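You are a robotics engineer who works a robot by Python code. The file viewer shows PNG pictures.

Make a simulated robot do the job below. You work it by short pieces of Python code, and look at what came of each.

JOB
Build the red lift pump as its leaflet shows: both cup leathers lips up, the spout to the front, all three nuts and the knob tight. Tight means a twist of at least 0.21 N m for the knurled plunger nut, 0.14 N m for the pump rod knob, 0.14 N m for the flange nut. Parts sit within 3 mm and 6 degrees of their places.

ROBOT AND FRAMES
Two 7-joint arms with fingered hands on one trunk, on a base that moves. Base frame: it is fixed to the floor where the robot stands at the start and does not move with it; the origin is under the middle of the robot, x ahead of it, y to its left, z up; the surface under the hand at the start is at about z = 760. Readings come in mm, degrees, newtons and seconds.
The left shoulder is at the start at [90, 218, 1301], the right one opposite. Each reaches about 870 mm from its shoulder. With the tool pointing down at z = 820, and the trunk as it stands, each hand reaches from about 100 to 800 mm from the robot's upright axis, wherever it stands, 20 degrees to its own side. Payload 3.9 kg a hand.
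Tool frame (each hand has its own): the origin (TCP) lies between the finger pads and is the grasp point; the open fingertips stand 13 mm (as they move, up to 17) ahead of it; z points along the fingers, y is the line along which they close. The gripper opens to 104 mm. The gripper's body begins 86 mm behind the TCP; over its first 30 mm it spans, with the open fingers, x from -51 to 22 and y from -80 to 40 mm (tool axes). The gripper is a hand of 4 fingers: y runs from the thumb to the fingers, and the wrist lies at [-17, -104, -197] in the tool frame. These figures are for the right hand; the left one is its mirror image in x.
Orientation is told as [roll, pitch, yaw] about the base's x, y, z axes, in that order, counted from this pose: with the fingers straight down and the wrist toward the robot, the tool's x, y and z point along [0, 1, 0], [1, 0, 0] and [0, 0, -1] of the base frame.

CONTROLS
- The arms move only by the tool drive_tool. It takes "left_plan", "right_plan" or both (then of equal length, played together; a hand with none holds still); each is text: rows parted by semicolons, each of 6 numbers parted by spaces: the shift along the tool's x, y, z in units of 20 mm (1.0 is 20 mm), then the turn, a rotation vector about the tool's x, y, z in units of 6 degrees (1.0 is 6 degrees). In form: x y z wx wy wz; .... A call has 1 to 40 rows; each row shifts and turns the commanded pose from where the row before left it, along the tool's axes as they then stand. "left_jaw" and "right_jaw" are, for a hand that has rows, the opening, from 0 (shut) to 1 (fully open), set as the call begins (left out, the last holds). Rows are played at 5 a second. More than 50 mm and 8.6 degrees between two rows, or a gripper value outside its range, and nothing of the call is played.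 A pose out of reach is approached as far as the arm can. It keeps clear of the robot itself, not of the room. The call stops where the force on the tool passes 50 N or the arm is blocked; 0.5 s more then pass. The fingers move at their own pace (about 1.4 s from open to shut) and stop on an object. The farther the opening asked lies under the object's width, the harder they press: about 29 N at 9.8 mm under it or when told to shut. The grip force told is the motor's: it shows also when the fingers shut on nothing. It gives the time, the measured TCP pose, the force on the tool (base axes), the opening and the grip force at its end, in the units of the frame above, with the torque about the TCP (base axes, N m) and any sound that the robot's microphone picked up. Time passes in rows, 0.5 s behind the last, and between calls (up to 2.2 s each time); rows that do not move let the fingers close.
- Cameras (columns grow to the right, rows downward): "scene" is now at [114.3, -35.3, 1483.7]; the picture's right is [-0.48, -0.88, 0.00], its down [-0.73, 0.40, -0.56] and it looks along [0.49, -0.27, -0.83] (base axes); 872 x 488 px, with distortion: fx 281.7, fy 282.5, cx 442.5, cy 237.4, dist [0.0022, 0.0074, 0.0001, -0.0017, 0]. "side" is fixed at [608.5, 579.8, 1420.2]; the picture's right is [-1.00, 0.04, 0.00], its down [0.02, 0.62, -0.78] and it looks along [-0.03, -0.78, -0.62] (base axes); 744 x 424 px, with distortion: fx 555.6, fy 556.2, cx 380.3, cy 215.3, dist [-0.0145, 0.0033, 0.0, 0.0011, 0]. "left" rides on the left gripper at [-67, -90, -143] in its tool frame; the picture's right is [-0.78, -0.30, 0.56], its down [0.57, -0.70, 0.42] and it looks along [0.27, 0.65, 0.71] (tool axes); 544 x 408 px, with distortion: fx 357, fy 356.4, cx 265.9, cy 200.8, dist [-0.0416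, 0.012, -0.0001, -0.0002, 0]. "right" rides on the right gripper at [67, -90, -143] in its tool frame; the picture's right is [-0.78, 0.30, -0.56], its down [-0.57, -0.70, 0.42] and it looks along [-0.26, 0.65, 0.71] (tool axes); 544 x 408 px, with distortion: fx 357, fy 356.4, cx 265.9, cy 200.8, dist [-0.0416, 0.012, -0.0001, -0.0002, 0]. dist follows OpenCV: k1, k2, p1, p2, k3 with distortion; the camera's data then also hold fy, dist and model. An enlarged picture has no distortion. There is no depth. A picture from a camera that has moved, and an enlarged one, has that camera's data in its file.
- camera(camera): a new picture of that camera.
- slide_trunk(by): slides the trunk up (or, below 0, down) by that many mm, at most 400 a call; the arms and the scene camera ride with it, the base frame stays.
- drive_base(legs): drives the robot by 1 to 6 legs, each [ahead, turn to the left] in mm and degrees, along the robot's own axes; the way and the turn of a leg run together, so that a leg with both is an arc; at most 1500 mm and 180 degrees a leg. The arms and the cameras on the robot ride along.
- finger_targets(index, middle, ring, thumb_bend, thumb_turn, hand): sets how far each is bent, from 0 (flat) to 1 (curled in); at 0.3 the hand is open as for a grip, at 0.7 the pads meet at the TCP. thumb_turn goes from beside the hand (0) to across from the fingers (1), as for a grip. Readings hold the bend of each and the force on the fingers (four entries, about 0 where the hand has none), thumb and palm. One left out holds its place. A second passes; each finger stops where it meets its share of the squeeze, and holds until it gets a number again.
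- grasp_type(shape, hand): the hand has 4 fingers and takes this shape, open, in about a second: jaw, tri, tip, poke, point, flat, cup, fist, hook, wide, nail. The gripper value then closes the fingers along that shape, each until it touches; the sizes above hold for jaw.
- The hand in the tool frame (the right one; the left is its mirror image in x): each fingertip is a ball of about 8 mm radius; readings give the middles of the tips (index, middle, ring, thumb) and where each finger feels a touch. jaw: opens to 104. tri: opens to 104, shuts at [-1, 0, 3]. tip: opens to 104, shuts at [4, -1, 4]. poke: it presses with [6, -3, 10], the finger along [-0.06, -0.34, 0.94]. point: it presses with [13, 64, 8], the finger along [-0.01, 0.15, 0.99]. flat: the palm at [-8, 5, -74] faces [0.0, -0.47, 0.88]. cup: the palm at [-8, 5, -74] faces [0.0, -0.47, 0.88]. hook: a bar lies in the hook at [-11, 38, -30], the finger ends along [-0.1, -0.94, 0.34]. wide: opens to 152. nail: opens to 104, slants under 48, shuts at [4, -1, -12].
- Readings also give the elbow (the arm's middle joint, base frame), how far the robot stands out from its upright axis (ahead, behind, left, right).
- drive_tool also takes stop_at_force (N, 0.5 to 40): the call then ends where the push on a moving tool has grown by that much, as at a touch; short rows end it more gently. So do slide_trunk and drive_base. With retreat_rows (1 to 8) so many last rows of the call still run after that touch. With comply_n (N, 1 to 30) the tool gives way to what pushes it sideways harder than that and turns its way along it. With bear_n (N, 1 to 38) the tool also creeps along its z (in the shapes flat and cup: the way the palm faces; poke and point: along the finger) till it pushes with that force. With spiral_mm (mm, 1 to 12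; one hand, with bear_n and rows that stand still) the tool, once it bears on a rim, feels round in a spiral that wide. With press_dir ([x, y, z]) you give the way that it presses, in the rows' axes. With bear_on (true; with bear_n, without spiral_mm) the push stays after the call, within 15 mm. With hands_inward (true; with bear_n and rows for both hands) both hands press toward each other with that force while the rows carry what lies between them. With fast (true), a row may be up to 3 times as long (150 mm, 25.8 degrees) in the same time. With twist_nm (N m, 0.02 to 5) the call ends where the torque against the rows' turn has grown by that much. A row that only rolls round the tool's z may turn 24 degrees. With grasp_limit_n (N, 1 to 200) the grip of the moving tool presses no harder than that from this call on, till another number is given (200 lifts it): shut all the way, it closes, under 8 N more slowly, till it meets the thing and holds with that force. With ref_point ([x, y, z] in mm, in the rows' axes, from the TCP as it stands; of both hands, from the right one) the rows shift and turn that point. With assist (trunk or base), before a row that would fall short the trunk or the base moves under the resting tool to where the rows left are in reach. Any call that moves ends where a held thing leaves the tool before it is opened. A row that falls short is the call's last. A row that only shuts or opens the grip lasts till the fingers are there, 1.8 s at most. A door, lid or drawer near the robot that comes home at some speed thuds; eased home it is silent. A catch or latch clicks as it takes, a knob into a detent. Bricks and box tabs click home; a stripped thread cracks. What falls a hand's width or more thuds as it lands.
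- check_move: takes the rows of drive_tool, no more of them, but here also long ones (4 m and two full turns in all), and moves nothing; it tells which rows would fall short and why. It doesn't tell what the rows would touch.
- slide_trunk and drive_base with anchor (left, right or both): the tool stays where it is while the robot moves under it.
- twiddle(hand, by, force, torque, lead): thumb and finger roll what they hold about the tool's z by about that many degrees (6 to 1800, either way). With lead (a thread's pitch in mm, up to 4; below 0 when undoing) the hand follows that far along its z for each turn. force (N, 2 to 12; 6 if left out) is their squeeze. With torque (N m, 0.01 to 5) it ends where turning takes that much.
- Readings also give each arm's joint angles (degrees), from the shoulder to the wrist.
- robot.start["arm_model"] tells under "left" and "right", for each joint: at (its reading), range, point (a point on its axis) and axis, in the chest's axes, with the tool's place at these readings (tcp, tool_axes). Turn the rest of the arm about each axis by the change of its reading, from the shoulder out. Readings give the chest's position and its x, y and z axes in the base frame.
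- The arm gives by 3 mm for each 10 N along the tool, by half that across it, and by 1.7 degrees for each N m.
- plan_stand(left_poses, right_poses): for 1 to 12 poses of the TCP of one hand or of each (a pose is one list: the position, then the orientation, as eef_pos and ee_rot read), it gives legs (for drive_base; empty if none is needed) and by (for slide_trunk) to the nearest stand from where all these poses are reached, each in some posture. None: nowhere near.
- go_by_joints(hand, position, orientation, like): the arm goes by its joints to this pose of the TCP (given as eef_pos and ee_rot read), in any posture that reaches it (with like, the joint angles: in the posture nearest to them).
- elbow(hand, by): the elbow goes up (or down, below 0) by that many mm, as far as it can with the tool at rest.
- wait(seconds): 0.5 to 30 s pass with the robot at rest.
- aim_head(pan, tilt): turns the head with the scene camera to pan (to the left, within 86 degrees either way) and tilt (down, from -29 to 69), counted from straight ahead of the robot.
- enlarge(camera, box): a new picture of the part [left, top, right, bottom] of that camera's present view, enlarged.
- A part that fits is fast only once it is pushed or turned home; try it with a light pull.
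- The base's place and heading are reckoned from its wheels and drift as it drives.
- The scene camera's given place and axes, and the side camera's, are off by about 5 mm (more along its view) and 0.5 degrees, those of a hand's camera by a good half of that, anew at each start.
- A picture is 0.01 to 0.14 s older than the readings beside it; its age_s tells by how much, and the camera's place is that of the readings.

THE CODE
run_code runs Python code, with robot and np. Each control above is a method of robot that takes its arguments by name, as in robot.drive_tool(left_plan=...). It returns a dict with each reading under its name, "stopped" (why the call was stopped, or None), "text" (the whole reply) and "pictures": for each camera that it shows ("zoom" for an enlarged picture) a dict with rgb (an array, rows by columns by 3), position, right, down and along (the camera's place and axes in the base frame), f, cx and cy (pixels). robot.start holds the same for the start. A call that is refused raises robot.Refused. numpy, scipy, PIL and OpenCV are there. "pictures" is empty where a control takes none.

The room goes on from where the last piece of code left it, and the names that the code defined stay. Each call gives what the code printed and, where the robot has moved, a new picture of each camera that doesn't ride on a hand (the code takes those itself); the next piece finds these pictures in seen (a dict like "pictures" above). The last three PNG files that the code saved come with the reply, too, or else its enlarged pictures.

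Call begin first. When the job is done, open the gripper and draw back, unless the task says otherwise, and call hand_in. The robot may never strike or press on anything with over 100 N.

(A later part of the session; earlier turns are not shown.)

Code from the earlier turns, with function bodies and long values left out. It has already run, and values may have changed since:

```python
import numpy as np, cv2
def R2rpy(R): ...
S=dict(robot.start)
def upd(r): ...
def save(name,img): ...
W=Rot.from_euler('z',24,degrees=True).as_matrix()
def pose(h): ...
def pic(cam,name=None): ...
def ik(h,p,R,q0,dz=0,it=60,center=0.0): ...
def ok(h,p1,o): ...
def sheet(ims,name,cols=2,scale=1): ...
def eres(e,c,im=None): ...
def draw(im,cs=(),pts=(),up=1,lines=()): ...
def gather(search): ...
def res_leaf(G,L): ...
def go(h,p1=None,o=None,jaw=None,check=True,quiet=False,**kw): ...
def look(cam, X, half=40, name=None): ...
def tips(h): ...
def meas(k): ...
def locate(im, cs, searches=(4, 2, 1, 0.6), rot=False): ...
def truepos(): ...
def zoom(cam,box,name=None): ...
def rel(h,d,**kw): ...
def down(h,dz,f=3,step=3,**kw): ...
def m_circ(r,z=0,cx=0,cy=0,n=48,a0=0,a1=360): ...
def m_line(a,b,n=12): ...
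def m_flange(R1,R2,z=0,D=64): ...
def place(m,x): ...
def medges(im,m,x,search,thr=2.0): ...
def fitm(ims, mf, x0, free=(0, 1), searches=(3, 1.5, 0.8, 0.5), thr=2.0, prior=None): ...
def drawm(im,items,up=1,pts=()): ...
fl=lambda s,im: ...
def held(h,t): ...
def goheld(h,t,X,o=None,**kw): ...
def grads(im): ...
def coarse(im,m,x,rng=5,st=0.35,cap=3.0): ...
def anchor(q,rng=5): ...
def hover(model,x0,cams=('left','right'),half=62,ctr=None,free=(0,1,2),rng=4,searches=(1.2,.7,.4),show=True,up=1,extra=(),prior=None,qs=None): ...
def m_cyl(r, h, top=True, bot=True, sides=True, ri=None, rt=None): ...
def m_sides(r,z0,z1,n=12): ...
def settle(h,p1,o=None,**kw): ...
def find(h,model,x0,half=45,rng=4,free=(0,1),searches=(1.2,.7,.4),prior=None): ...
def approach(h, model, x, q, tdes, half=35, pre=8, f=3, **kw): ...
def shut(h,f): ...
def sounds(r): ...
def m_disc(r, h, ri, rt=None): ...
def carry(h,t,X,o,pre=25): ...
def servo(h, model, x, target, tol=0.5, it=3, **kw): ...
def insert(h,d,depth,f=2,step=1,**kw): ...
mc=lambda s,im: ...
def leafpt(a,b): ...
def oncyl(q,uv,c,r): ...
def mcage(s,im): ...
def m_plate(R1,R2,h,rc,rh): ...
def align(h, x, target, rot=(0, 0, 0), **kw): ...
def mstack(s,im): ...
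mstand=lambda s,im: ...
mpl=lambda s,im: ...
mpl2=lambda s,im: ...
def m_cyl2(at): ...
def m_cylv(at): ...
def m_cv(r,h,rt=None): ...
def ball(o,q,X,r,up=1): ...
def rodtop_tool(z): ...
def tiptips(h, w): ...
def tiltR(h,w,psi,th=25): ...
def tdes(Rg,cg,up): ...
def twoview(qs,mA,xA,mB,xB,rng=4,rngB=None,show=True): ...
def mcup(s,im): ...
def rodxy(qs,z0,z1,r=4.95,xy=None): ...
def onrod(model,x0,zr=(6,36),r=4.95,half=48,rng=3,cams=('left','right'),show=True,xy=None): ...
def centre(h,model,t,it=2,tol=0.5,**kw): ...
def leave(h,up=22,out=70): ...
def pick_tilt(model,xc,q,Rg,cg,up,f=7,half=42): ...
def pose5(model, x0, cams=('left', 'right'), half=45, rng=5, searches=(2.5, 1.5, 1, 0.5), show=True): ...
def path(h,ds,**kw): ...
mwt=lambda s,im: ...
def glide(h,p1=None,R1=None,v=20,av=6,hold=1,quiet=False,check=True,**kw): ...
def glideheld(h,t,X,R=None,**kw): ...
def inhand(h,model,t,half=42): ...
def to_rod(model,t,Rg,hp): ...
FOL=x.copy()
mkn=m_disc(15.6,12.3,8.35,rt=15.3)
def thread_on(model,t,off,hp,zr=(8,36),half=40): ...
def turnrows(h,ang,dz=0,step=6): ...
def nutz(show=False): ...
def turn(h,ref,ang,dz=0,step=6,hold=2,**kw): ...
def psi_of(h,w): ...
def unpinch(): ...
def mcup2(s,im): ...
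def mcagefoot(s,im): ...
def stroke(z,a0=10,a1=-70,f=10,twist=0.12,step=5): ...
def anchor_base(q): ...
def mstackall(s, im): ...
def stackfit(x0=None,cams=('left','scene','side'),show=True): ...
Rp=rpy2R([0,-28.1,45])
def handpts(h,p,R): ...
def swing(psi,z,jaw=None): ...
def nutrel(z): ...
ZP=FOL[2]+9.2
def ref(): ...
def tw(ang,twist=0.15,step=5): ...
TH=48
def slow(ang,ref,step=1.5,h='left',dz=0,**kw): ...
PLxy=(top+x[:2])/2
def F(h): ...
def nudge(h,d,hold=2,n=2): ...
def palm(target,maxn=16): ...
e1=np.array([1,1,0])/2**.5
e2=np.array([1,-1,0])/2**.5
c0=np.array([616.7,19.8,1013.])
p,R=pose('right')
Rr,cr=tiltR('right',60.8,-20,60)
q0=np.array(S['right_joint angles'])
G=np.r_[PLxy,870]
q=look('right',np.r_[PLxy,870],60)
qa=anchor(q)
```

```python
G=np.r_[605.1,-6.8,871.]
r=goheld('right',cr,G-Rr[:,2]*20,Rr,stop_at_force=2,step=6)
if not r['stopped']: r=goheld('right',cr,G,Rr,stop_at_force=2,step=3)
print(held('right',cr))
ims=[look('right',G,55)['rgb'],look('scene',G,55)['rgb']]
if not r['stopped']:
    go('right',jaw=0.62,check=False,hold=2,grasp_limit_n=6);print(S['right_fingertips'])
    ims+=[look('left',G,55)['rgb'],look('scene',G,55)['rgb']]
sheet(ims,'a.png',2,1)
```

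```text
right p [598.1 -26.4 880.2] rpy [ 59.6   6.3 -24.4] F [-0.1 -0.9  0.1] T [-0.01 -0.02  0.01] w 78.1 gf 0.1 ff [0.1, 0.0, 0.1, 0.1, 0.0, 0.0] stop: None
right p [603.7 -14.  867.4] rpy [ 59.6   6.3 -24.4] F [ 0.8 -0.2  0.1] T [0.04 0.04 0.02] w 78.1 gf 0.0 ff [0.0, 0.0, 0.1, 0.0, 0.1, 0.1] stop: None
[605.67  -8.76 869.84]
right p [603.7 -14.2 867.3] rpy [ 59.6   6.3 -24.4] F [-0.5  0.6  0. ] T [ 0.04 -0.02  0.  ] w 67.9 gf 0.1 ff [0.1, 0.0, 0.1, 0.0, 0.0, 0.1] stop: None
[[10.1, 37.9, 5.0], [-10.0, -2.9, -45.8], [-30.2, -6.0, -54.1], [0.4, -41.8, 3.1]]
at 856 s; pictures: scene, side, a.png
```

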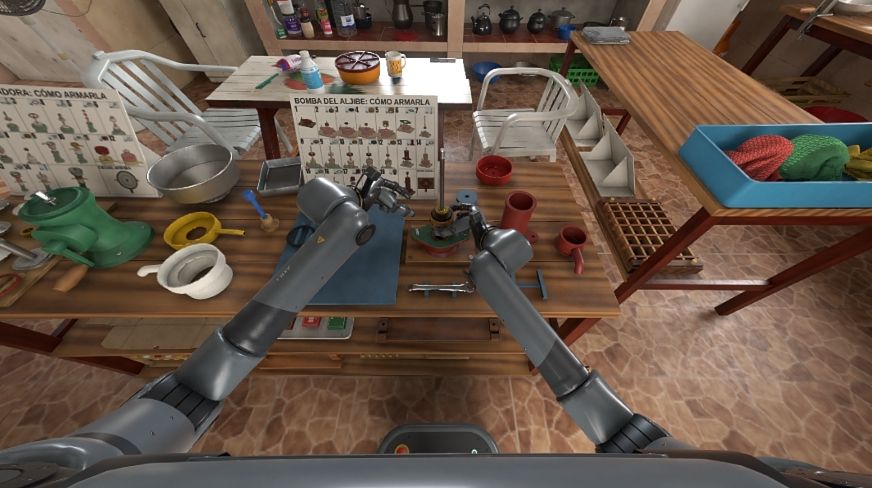

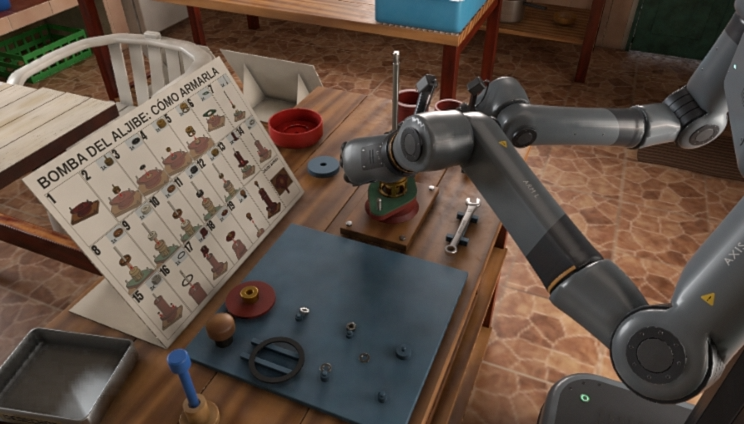

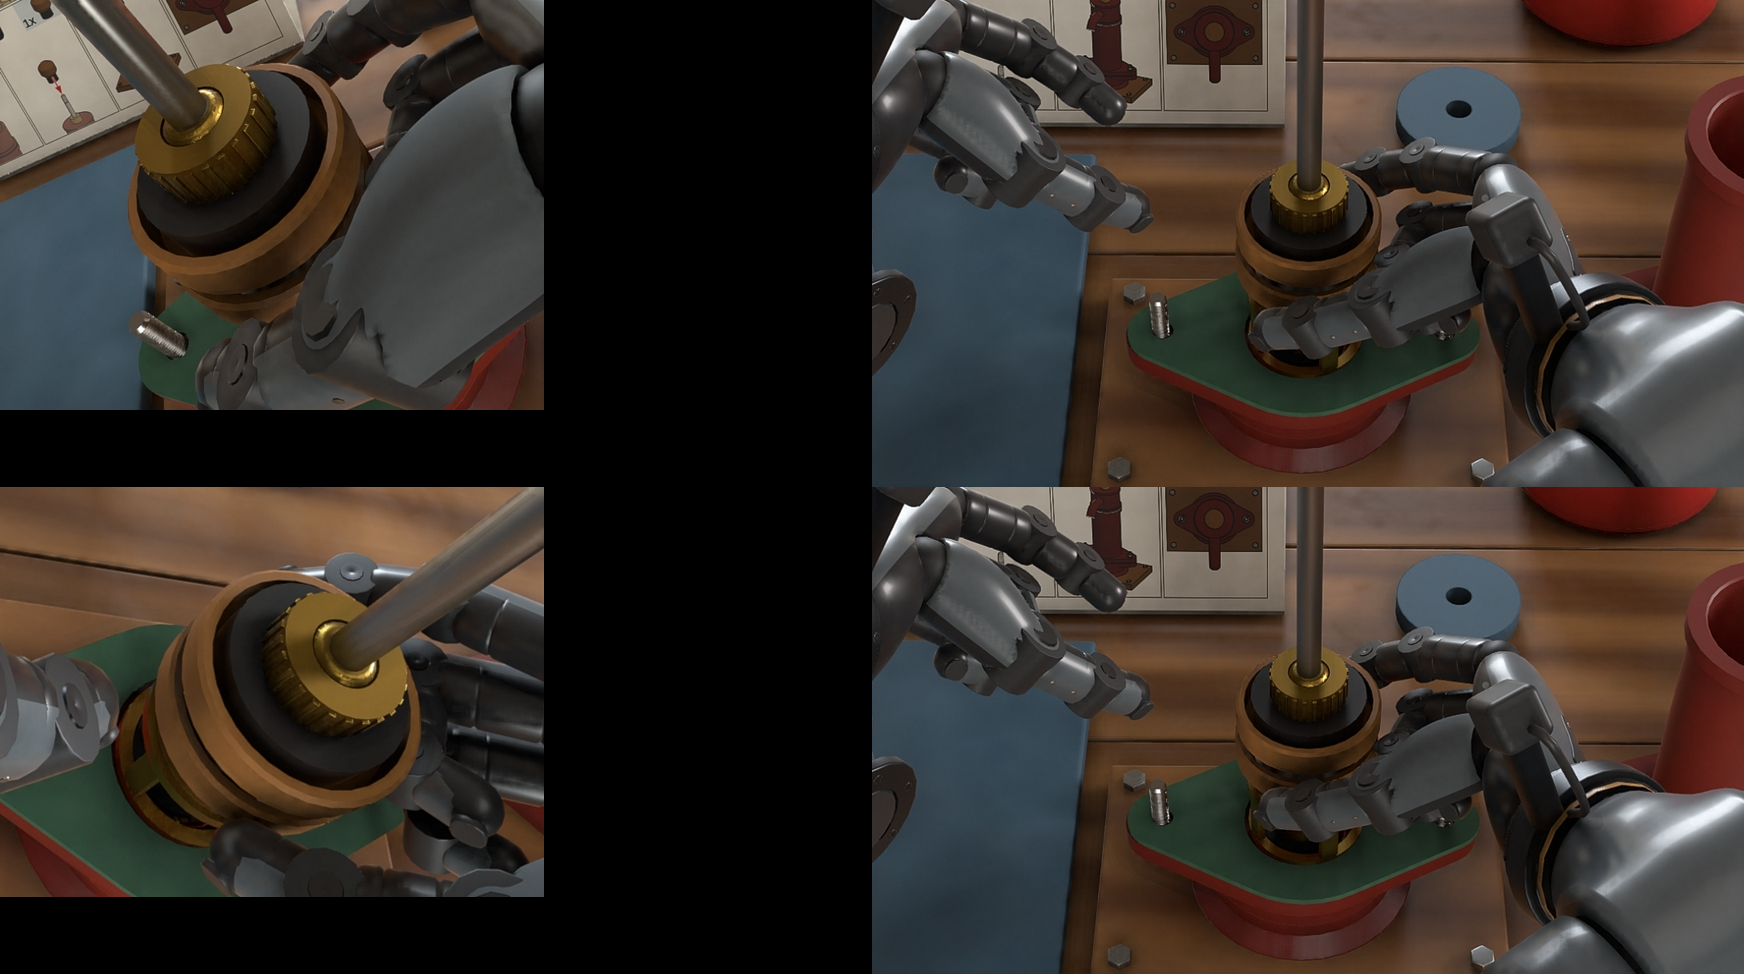

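```python
nudge('right',[-0.2,1.8,0.7]);print(held('right',cr))
r=shut('right',6);print(S['right_touch'],F('right'))
f=nudge('right',[0,0,0],hold=3);print(f,S['right_fingertips'],S['right_touch'],S['right_finger forces'])
x=stackfit(cams=('left','scene'))
```

```text
[604.92  -7.56 871.04]
right p [603.3 -12.6 868.4] rpy [ 59.7   6.4 -24.3] F [ 2.2 -0.   0.4] T [ 0.01  0.   -0.01] w 57.6 gf 5.8 ff [4.8, 0.1, 0.0, 0.0, 4.2, 0.1] stop: None
[[10.4, 33.2, 4.3], [-11.1, -3.3, -49.2], [-30.6, -7.3, -58.7], [0.1, -37.4, 3.1]]
[[8.6, 26.9, 4.0], None, None, [1.8, -31.9, 3.0]] [0.46 0.06 0.16]
[ 0.99  0.13 -0.01] [[10.4, 33.2, 4.3], [-11.1, -2.1, -56.6], [-29.7, -5.0, -64.5], [0.1, -37.4, 3.1]] [[9.1, 28.3, 3.9], None, None, [1.1, -31.9, 3.0]] [5.1, 0.1, 0.1, 0.0, 4.3, 0.0]
  stack foot [-1.89  0.22  0.14] tilt [1.23 0.27] (161, 0.17) [52, 121]
at 860 s; pictures: scene, side, a.png
```

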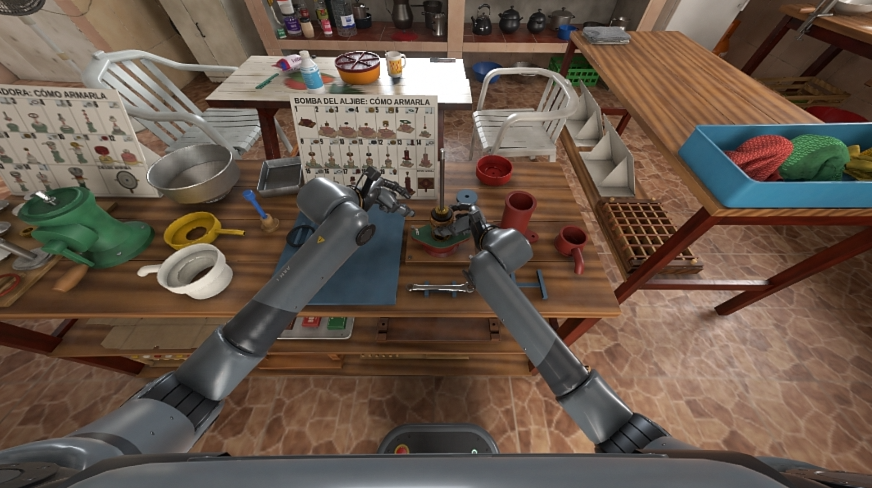

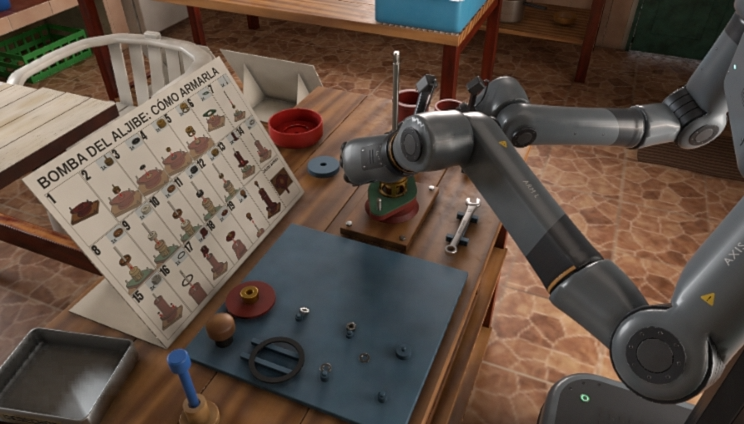

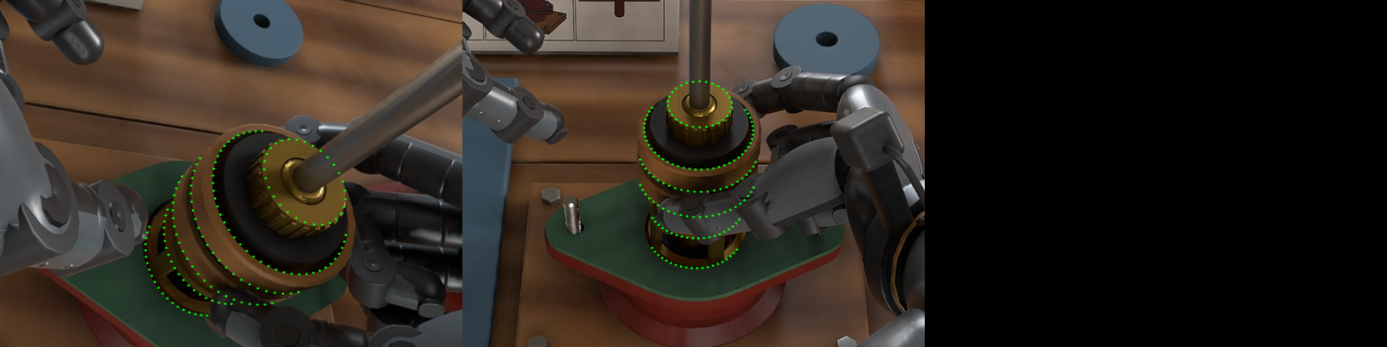

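```python
r=shut('right',18)
for k in range(8):
    f=nudge('right',[0,0,-1.0]);print('  ',held('right',cr).round(1),f.round(1),S['right_touch'][0],S['right_touch'][3],S['right_finger forces'])
    if f[2]>7 or np.hypot(*f[:2])>4: break
AX=np.array([606.8,-7.6])
Rg,cg=tiltR('left',31,20,TH)
glideheld('left',cg,np.r_[AX,916]-Rg[:,2]*30,Rg,v=8,av=2)
r=goheld('left',cg,np.r_[AX,913],Rg,stop_at_force=2,step=4)
d,n,q=nutrel(910);print(d,n,q['x'],held('left',cg))
sheet([drawm(q,[(mkn,q['x'])]),look('scene',G+[0,0,30],70)['rgb']],'a.png',2,1)
```

```text
right p [603.1 -12.2 868.4] rpy [ 59.7   6.4 -24.3] F [1.4 0.7 0. ] T [-0.01  0.04 -0.01] w 50.1 gf 18.1 ff [16.8, 0.0, 0.0, 0.1, 16.4, 0.0] stop: None
[[10.0, 30.6, 3.7], [-11.1, -2.1, -56.6], [-30.3, -3.5, -63.8], [-0.6, -34.8, 3.5]]
   [605.   -7.2 870.7] [1.2 1.2 2.6] [8.6, 28.0, 3.6] [-0.7, -31.3, 2.9] [16.6, 0.1, 0.1, 0.1, 16.5, 0.1]
   [605.3  -8.5 869.4] [0.5 1.1 2.2] [9.1, 28.3, 4.4] [0.8, -30.5, 1.9] [17.0, 0.0, 0.1, 0.0, 16.7, 0.0]
   [604.5  -7.5 870. ] [1.5 1.5 3.5] [8.2, 27.6, 4.5] [-0.2, -31.1, 2.8] [17.6, 0.1, 0.0, 0.0, 16.8, 0.0]
   [604.7  -7.5 869.8] [1.1 1.5 4.9] [8.5, 27.6, 3.6] [-0.1, -31.4, 3.1] [17.7, 0.0, 0.0, 0.0, 17.1, 0.0]
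   [605.3  -8.3 869.5] [0.8 0.3 5.9] [9.3, 27.5, 4.0] [-1.2, -31.0, 3.7] [19.0, 0.0, 0.0, 0.0, 18.5, 0.0]
   [605.3  -8.3 869.4] [ 0.9 -0.   6.3] [9.5, 27.8, 3.4] [1.0, -30.6, 2.9] [19.0, 0.0, 0.0, 0.0, 18.5, 0.0]
   [605.3  -8.3 869.1] [0.8 0.2 7.5] [9.3, 27.7, 3.7] [1.0, -31.4, 2.6] [19.1, 0.0, 0.1, 0.0, 18.6, 0.0]
left p [596.5  17.5 935.1] rpy [-46.8   8.1  28.9] F [ 0.4  0.1 -0.3] T [-0.02  0.    0.01] w 42.9 gf 0.1 ff [0.1, 0.1, 0.0, 0.1, 0.0, 0.0] stop: None
left p [606.1  -2.4 912.5] rpy [-46.8   8.1  28.9] F [ 0.4 -0.   0.1] T [-0.02  0.02  0.02] w 42.9 gf 0.0 ff [0.0, 0.0, 0.1, 0.0, 0.1, 0.1] stop: None
[-2.65 -0.57] 63 [605.28  -8.41 912.54   0.     0.     0.  ] [608.38  -7.59 913.35]
at 872 s; pictures: scene, side, a.png
```

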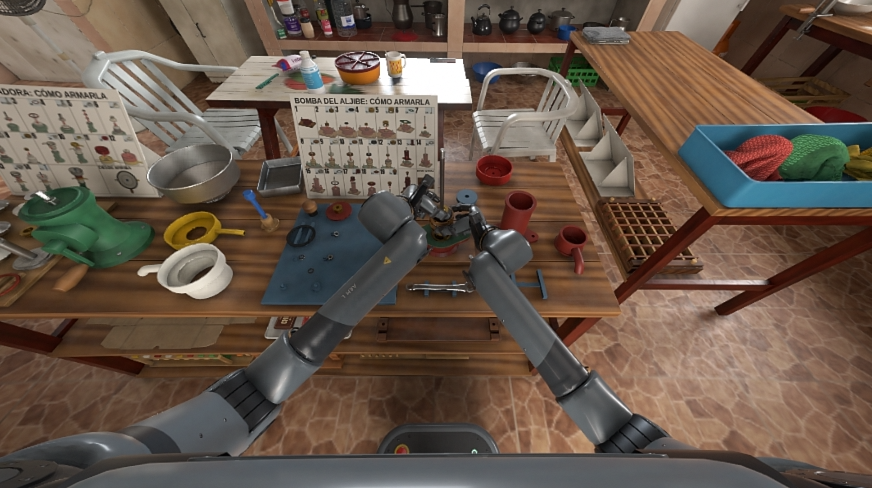

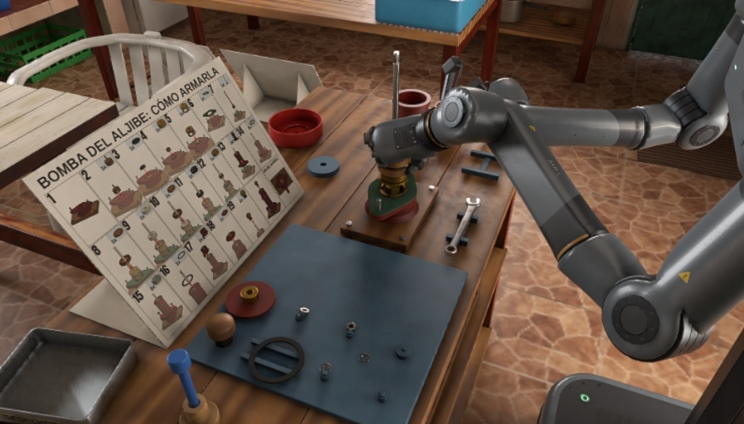

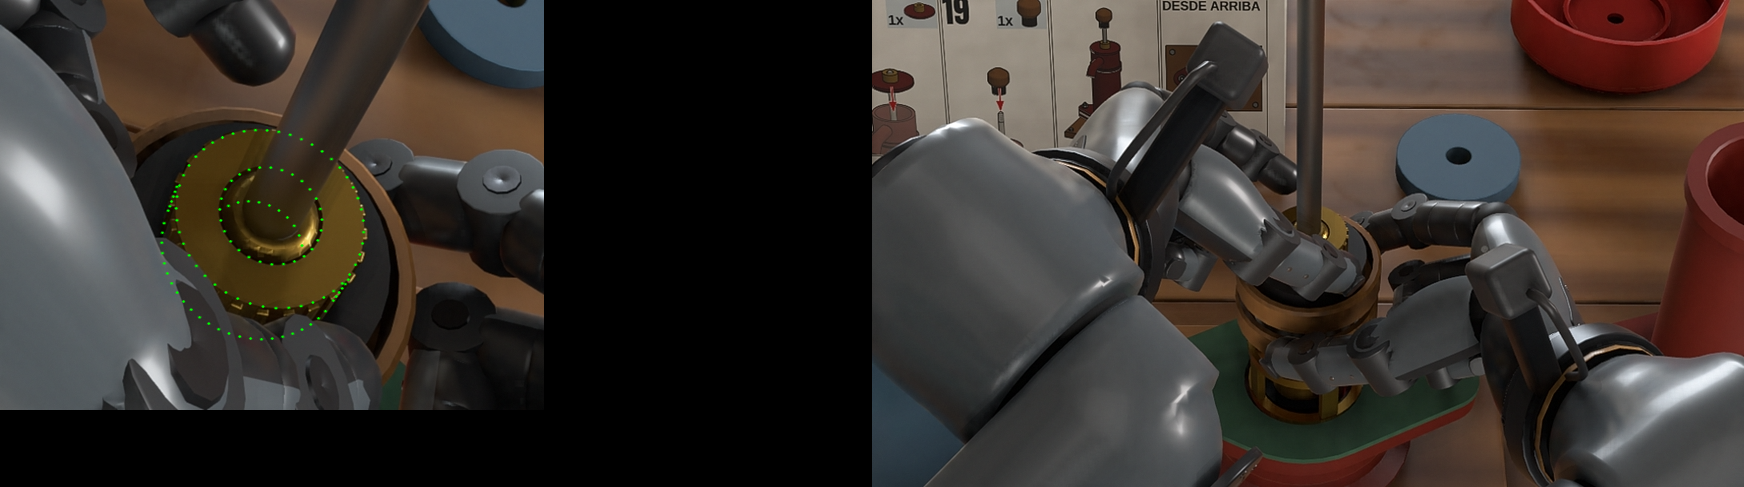

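```python
def Tz(h): return S[h+'_torque'][2]
def log():
    t=S['left_touch'];ft=np.array(S['left_fingertips']);c=ft[[0,3]].mean(0)
    # torque about the nut's axis
    p,R=pose('left');f=W@np.array(S['left_contact_force']);T=W@np.array(S['left_torque']);tz=T[2]+np.cross((p-(p+R@c))/1000,f)[2]
    print('  psi %.0f'%psi_of('left',31),'L',f.round(1),'Tz %.2f'%tz,'sep %.1f'%np.linalg.norm(ft[0]-ft[3]),'z %.1f'%(held('left',c)[2]-FOL[2]),np.array(S['left_finger forces'])[[0,4]],'| R',(W@np.array(S['right_contact_force'])).round(1),'Tz',Tz('right'),'w',S['right_gripper_width'],S['stopped'] or '')
    return f,tz,np.linalg.norm(ft[0]-ft[3])
def centre_nut():
    for k in range(4):
        d,n,q=nutrel(910);dz=ZP-held('left',cg)[2]
        if np.linalg.norm(d)<0.8 and abs(dz)<0.8: break
        nudge('left',np.r_[d*0.8,dz*0.85],hold=1,n=3)
    print('  centred',d.round(1),round(dz,1),n);return d
def pinch(f):
    go('left',jaw=0.0,check=False,grasp_limit_n=f,hold=2,quiet=True);log()
def pieces(n,a,twist=0.15,step=1.5):
    for k in range(n):
        c=np.array(S['left_fingertips'])[[0,3]].mean(0)
        r=slow(a,c,step=step,twist_nm=twist);f,tz,sep=log();sounds(r)
        if r['stopped'] or np.hypot(*f[:2])>5 or sep<36: return False
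    return True
centre_nut();pinch(8);okk=pieces(3,-14)
sheet([look('left',np.r_[AX,905],45)['rgb'],look('right',np.r_[AX,905],45)['rgb']],'a.png',2,1)
```

```text
centred [ 0.3 -0.3] -0.6 56
  psi 20 L [-0.2 -0.4  0.7] Tz 0.05 sep 39.6 z 10.0 [7.6 7.4] | R [0.9 0.5 7.8] Tz -0.03 w 45.1 
  psi 6 L [-1.2  6.1 15.6] Tz 0.16 sep 34.8 z 17.3 [0.1 0. ] | R [ 1.3 -2.7  7.9] Tz -0.08 w 52.0
at 877 s; pictures: scene, side, a.png
```

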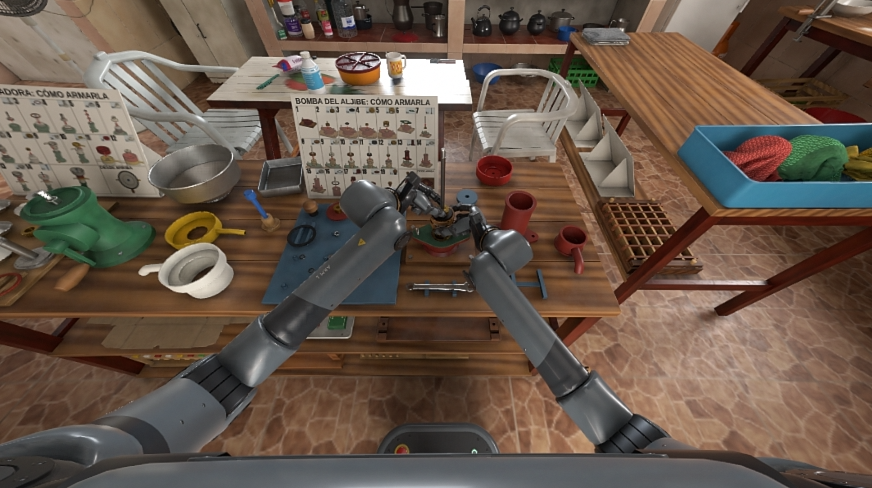

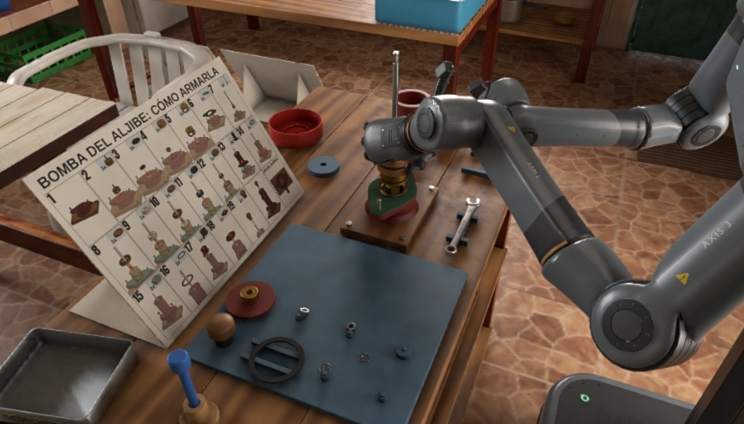

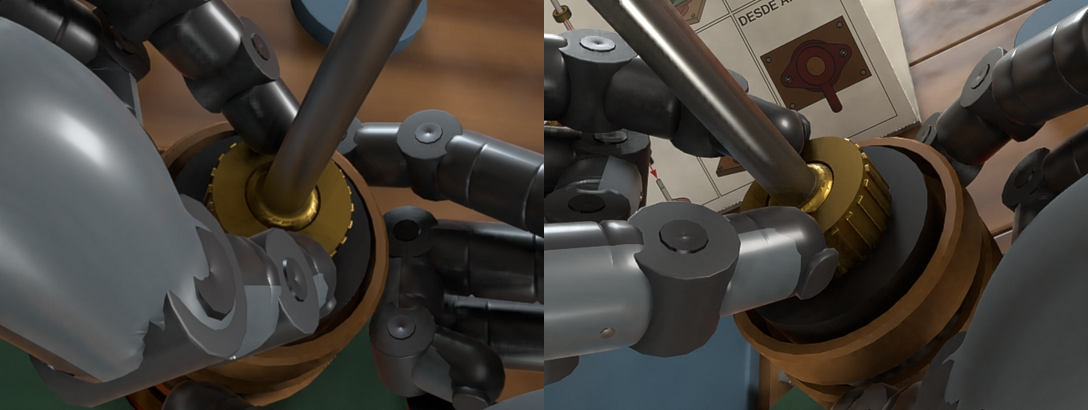

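```python
print(S['left_fingertips'],S['left_touch'],S['text'].count('touch'))
go('left',jaw=0.42,check=False,hold=2,quiet=True);log()
nudge('left',[0,0,4]);centre_nut()
go('left',jaw=0.33,check=False,hold=2,quiet=True);log();print(S['left_fingertips'])
ims=[look('right',np.r_[AX,905],35)['rgb']]
for k in range(8):
    f=nudge('left',[0,0,-0.8]);print(f.round(1),end=' ');log()
    if f[2]>3: break
print([l for l in S['text'].split('\n') if 'touch' in l])
ims+=[look('right',np.r_[AX,905],35)['rgb'],look('left',np.r_[AX,905],35)['rgb'],look('scene',np.r_[AX,905],35)['rgb'][40:448,164:708]]
sheet(ims,'a.png',2,1.4)
```

```text
[[-8.3, 15.2, 4.0], [11.4, -3.3, -47.3], [29.3, -6.6, -56.0], [0.8, -18.4, 3.2]] [[-7.3, 13.8, 4.3], None, None, [-0.6, -15.0, 3.5]] 0
  psi 6 L [3.5 3.3 7.7] Tz 0.02 sep 52.5 z 15.4 [0. 0.] | R [-2.5 -1.9 -1.6] Tz 0.01 w 38.4 
  centred [-0.5  2.9] -1.4 32
  psi 6 L [ 0.2 -0.4 10.9] Tz 0.09 sep 60.6 z 7.6 [5.3 0. ] | R [ -0.1  -0.1 -10.6] Tz -0.11 w 35.6 
[[-9.2, 28.8, 3.8], [10.9, -2.7, -52.6], [30.6, -7.0, -59.0], [-6.1, -31.7, 2.8]]
[ 0.5 -0.4 11.1]   psi 6 L [-0.3 -1.6 10.8] Tz 0.11 sep 60.6 z 7.2 [4.9 0.1] | R [  0.3   0.3 -11.3] Tz -0.1 w 35.7 
['left_touch: [[-10.0, 22.6, 6.7], -, -, -]', 'right_touch: [[8.2, 21.8, 4.1], -, -, [-2.8, -21.0, 2.5]]']
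at 892 s; pictures: scene, side, a.png
```

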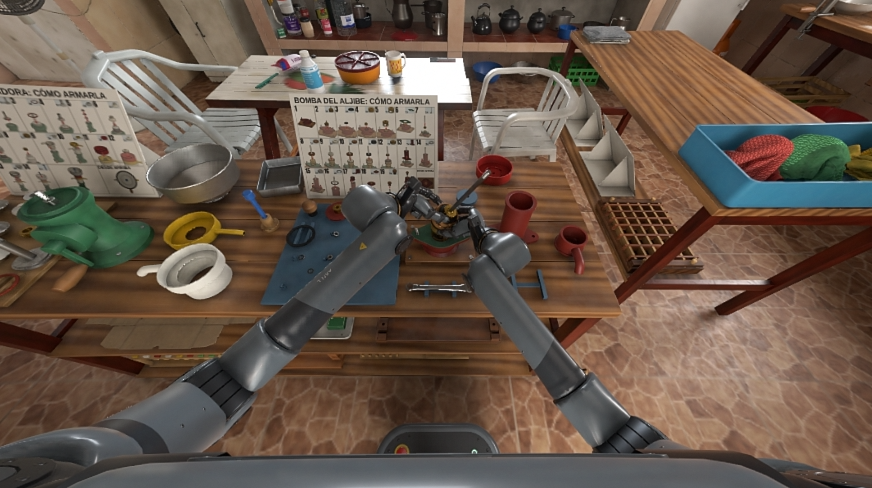

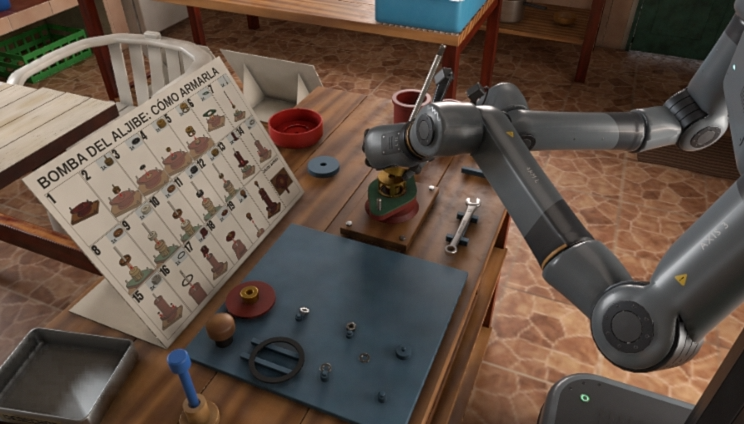

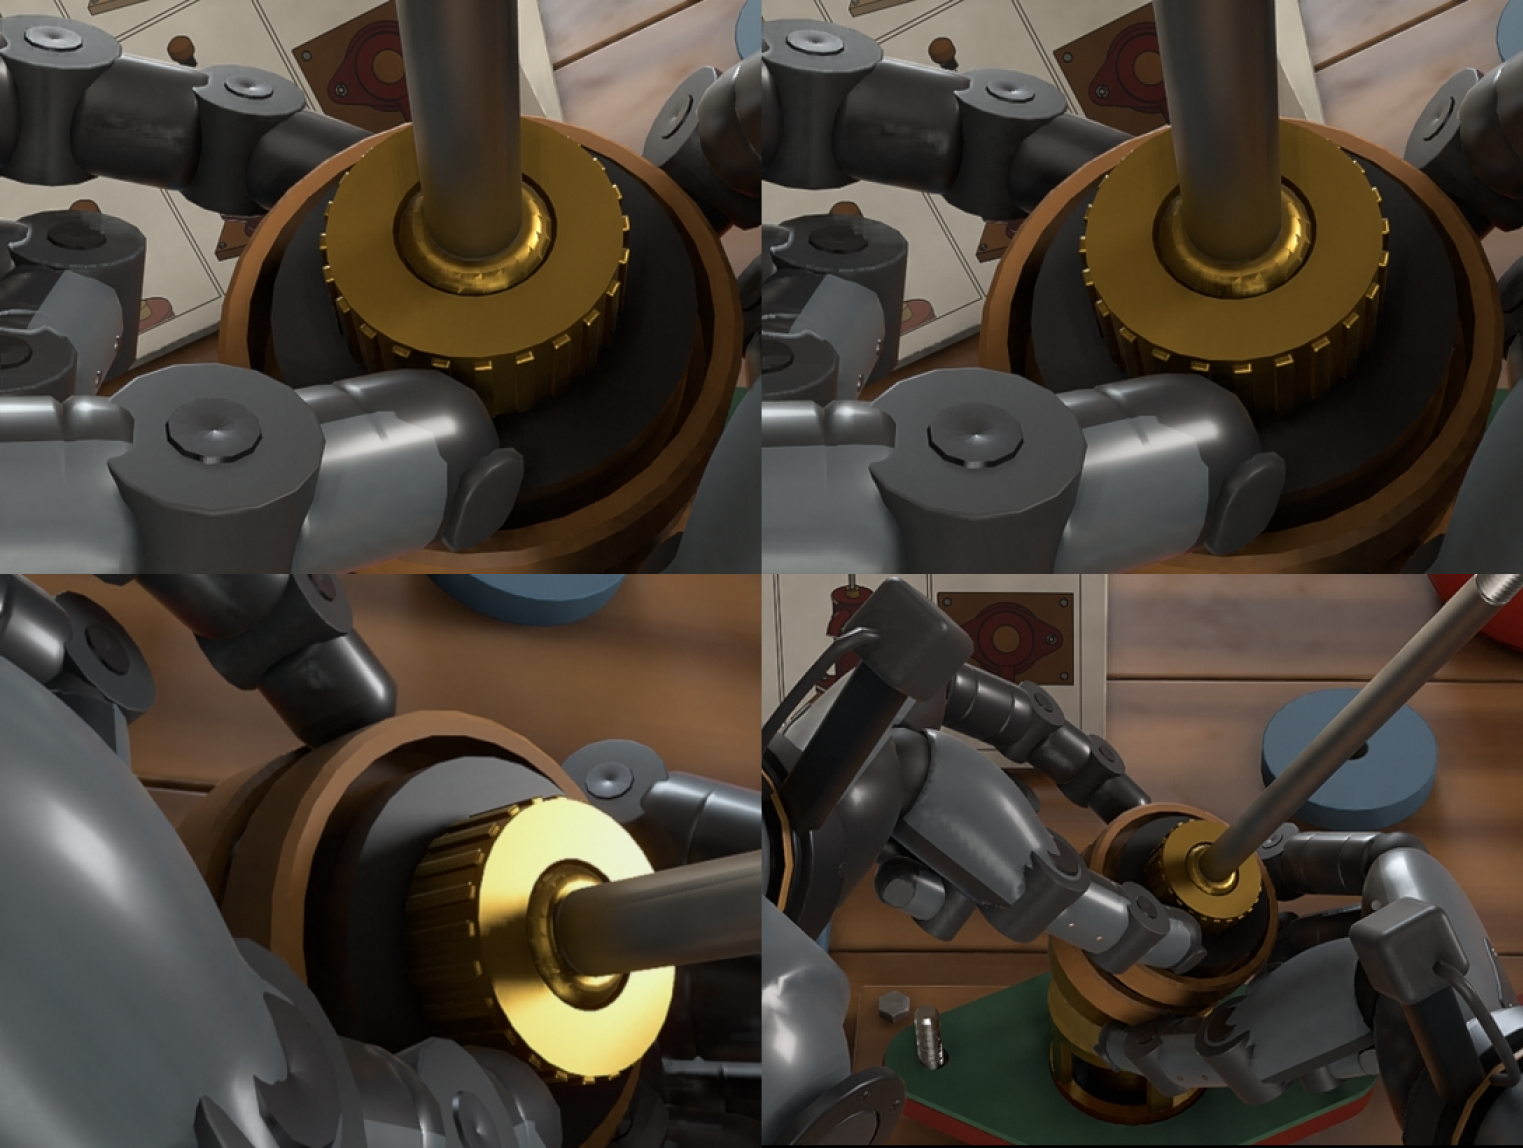

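```python
print(S['text'])
c=np.array([600,-12,870.])
ims=[look('scene',c,55)['rgb'],look('side',c,50)['rgb'],pic('left')['rgb'],pic('right')['rgb'],look('scene',c+[0,0,80],130)['rgb'],look('side',c+[0,0,80],130)['rgb']]
sheet(ims,'a.png',2,1)
```

```text
clock: 891.9
left_eef_pos: [549.0, -244.8, 903.1]
left_ee_rot: [-47.1, 8.4, -9.1]
left_contact_force: [-0.9, -1.3, 10.8]
left_mean force: [0.25, -0.55, 11.06]
left_torque: [-0.02, 0.28, 0.11]
left_gripper_width: 45.1
left_finger_force: 5.1
left_shape: tip
left_bend: [0.55, 0.98, 0.99, 0.52, 0.96]
left_finger forces: [4.9, 0.0, 0.0, 0.1, 0.1, 0.1]
left_fingertips: [[-9.2, 28.8, 3.8], [10.9, -2.7, -52.6], [30.6, -7.0, -59.0], [-6.1, -31.7, 2.8]]
left_touch: [[-10.0, 22.6, 6.7], -, -, -]
left_joint angles: [18.7, 22.7, -35.3, 106.1, 19.1, -55.5, 82.4]
left_elbow: [301.4, 207.4, 960.4]
right_eef_pos: [546.6, -256.5, 858.5]
right_ee_rot: [59.8, 5.9, -48.5]
right_contact_force: [0.4, 0.2, -11.3]
right_mean force: [-0.11, 1.13, -11.11]
right_torque: [-0.14, -0.26, -0.1]
right_gripper_width: 35.7
right_finger_force: 18.2
right_shape: tip
right_bend: [0.57, 1.0, 1.0, 0.56, 1.0]
right_finger forces: [12.1, 0.0, 0.1, 0.0, 2.6, 0.1]
right_fingertips: [[10.5, 24.9, 3.8], [-11.6, -1.5, -58.1], [-29.9, -5.0, -63.7], [-5.1, -24.1, 1.7]]
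right_touch: [[8.2, 21.8, 4.1], -, -, [-2.8, -21.0, 2.5]]
right_joint angles: [5.0, 12.6, -31.1, 99.5, 1.7, -34.9, 88.9]
right_elbow: [2.8, -295.7, 930.1]
left joints allow a turn about the tool's z of: [330.0, -120.0]
trunk travel left (down, up): [-665.0, 275.0]
robot x, y, heading: [0.1, 2.2, -24.0]
stands out: [654.0, 242.0, 385.0, 339.0]
chest position: [0.8, 0.2, 1211.1]
chest axes: [[0.9139, -0.4059, -0.0009], [0.4059, 0.9139, 0.0], [0.0008, -0.0004, 1.0]]
head pan, tilt: [-0.1, 52.1]
stops so far: 3, the hardest at 91 N
at 894 s; pictures: a.png
```

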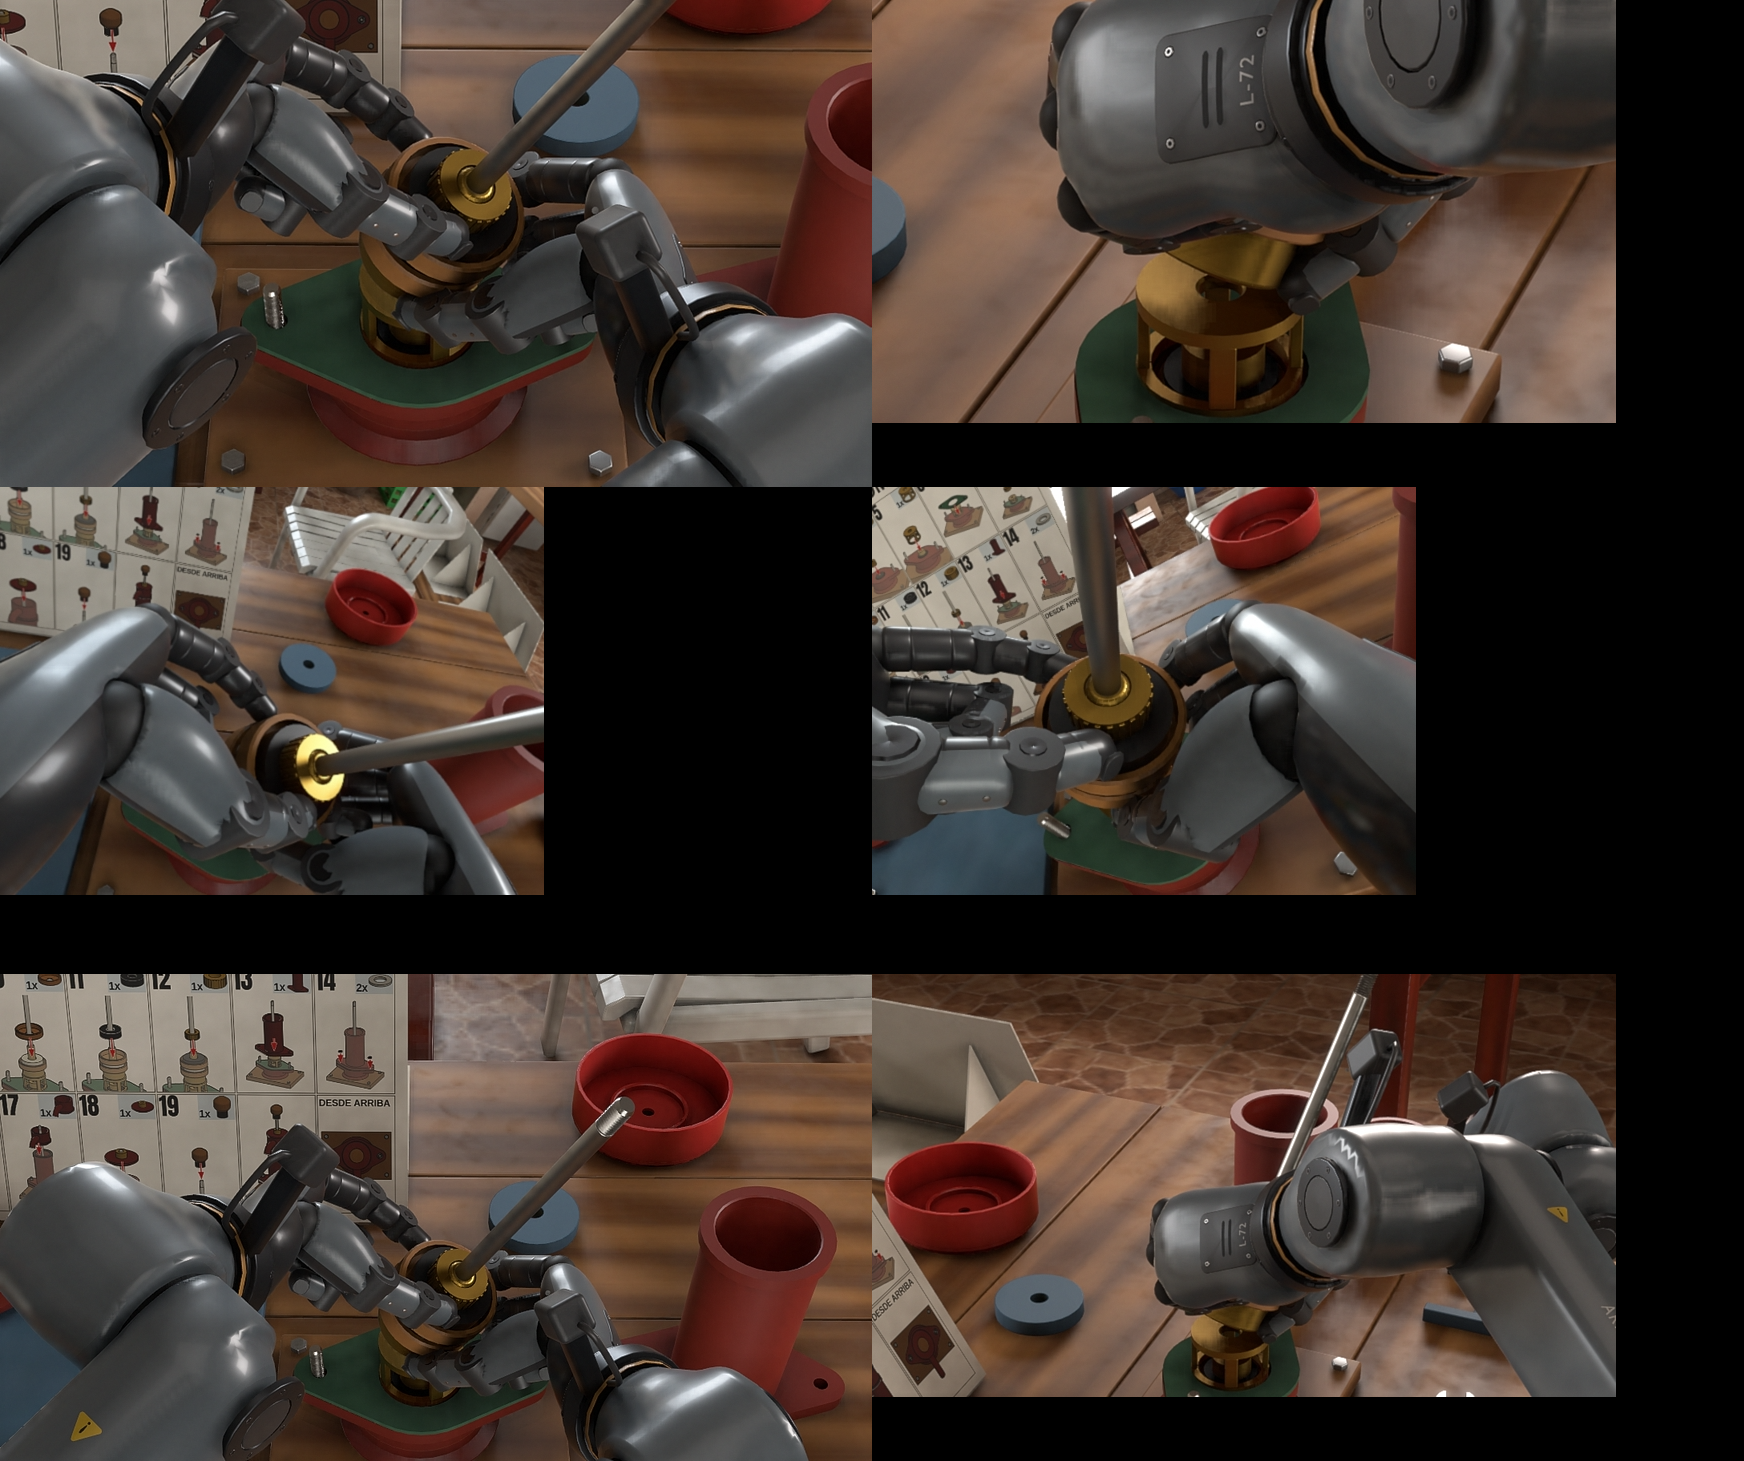

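```python
qs=dict(scene=look('scene',[590,-50,960],150),side=look('side',[590,-30,950],150),left=look('left',[595,-25,900],55),right=look('right',[595,-25,900],55))
for k,q in qs.items(): save(k+'.png',q['rgb'])
sheet([q['rgb'] for q in qs.values()],'a.png',2,1)
for h in('left','right'):
    p,R=pose(h);print(h,[(p+R@np.array(t)).round(1) for t in S[h+'_fingertips']])
```

```text
left [array([631.6,  -1.6, 903. ]), array([590.6,  44.4, 931. ]), array([580.4,  60.4, 921.7]), array([572.8, -14.3, 910.3])]
right [array([630.4, -14.8, 863.1]), array([580.9, -63.2, 877.8]), array([570.7, -74. , 865.2]), array([580.9,  -2.8, 855.7])]
at 896 s; pictures: left.png, right.png, a.png
```

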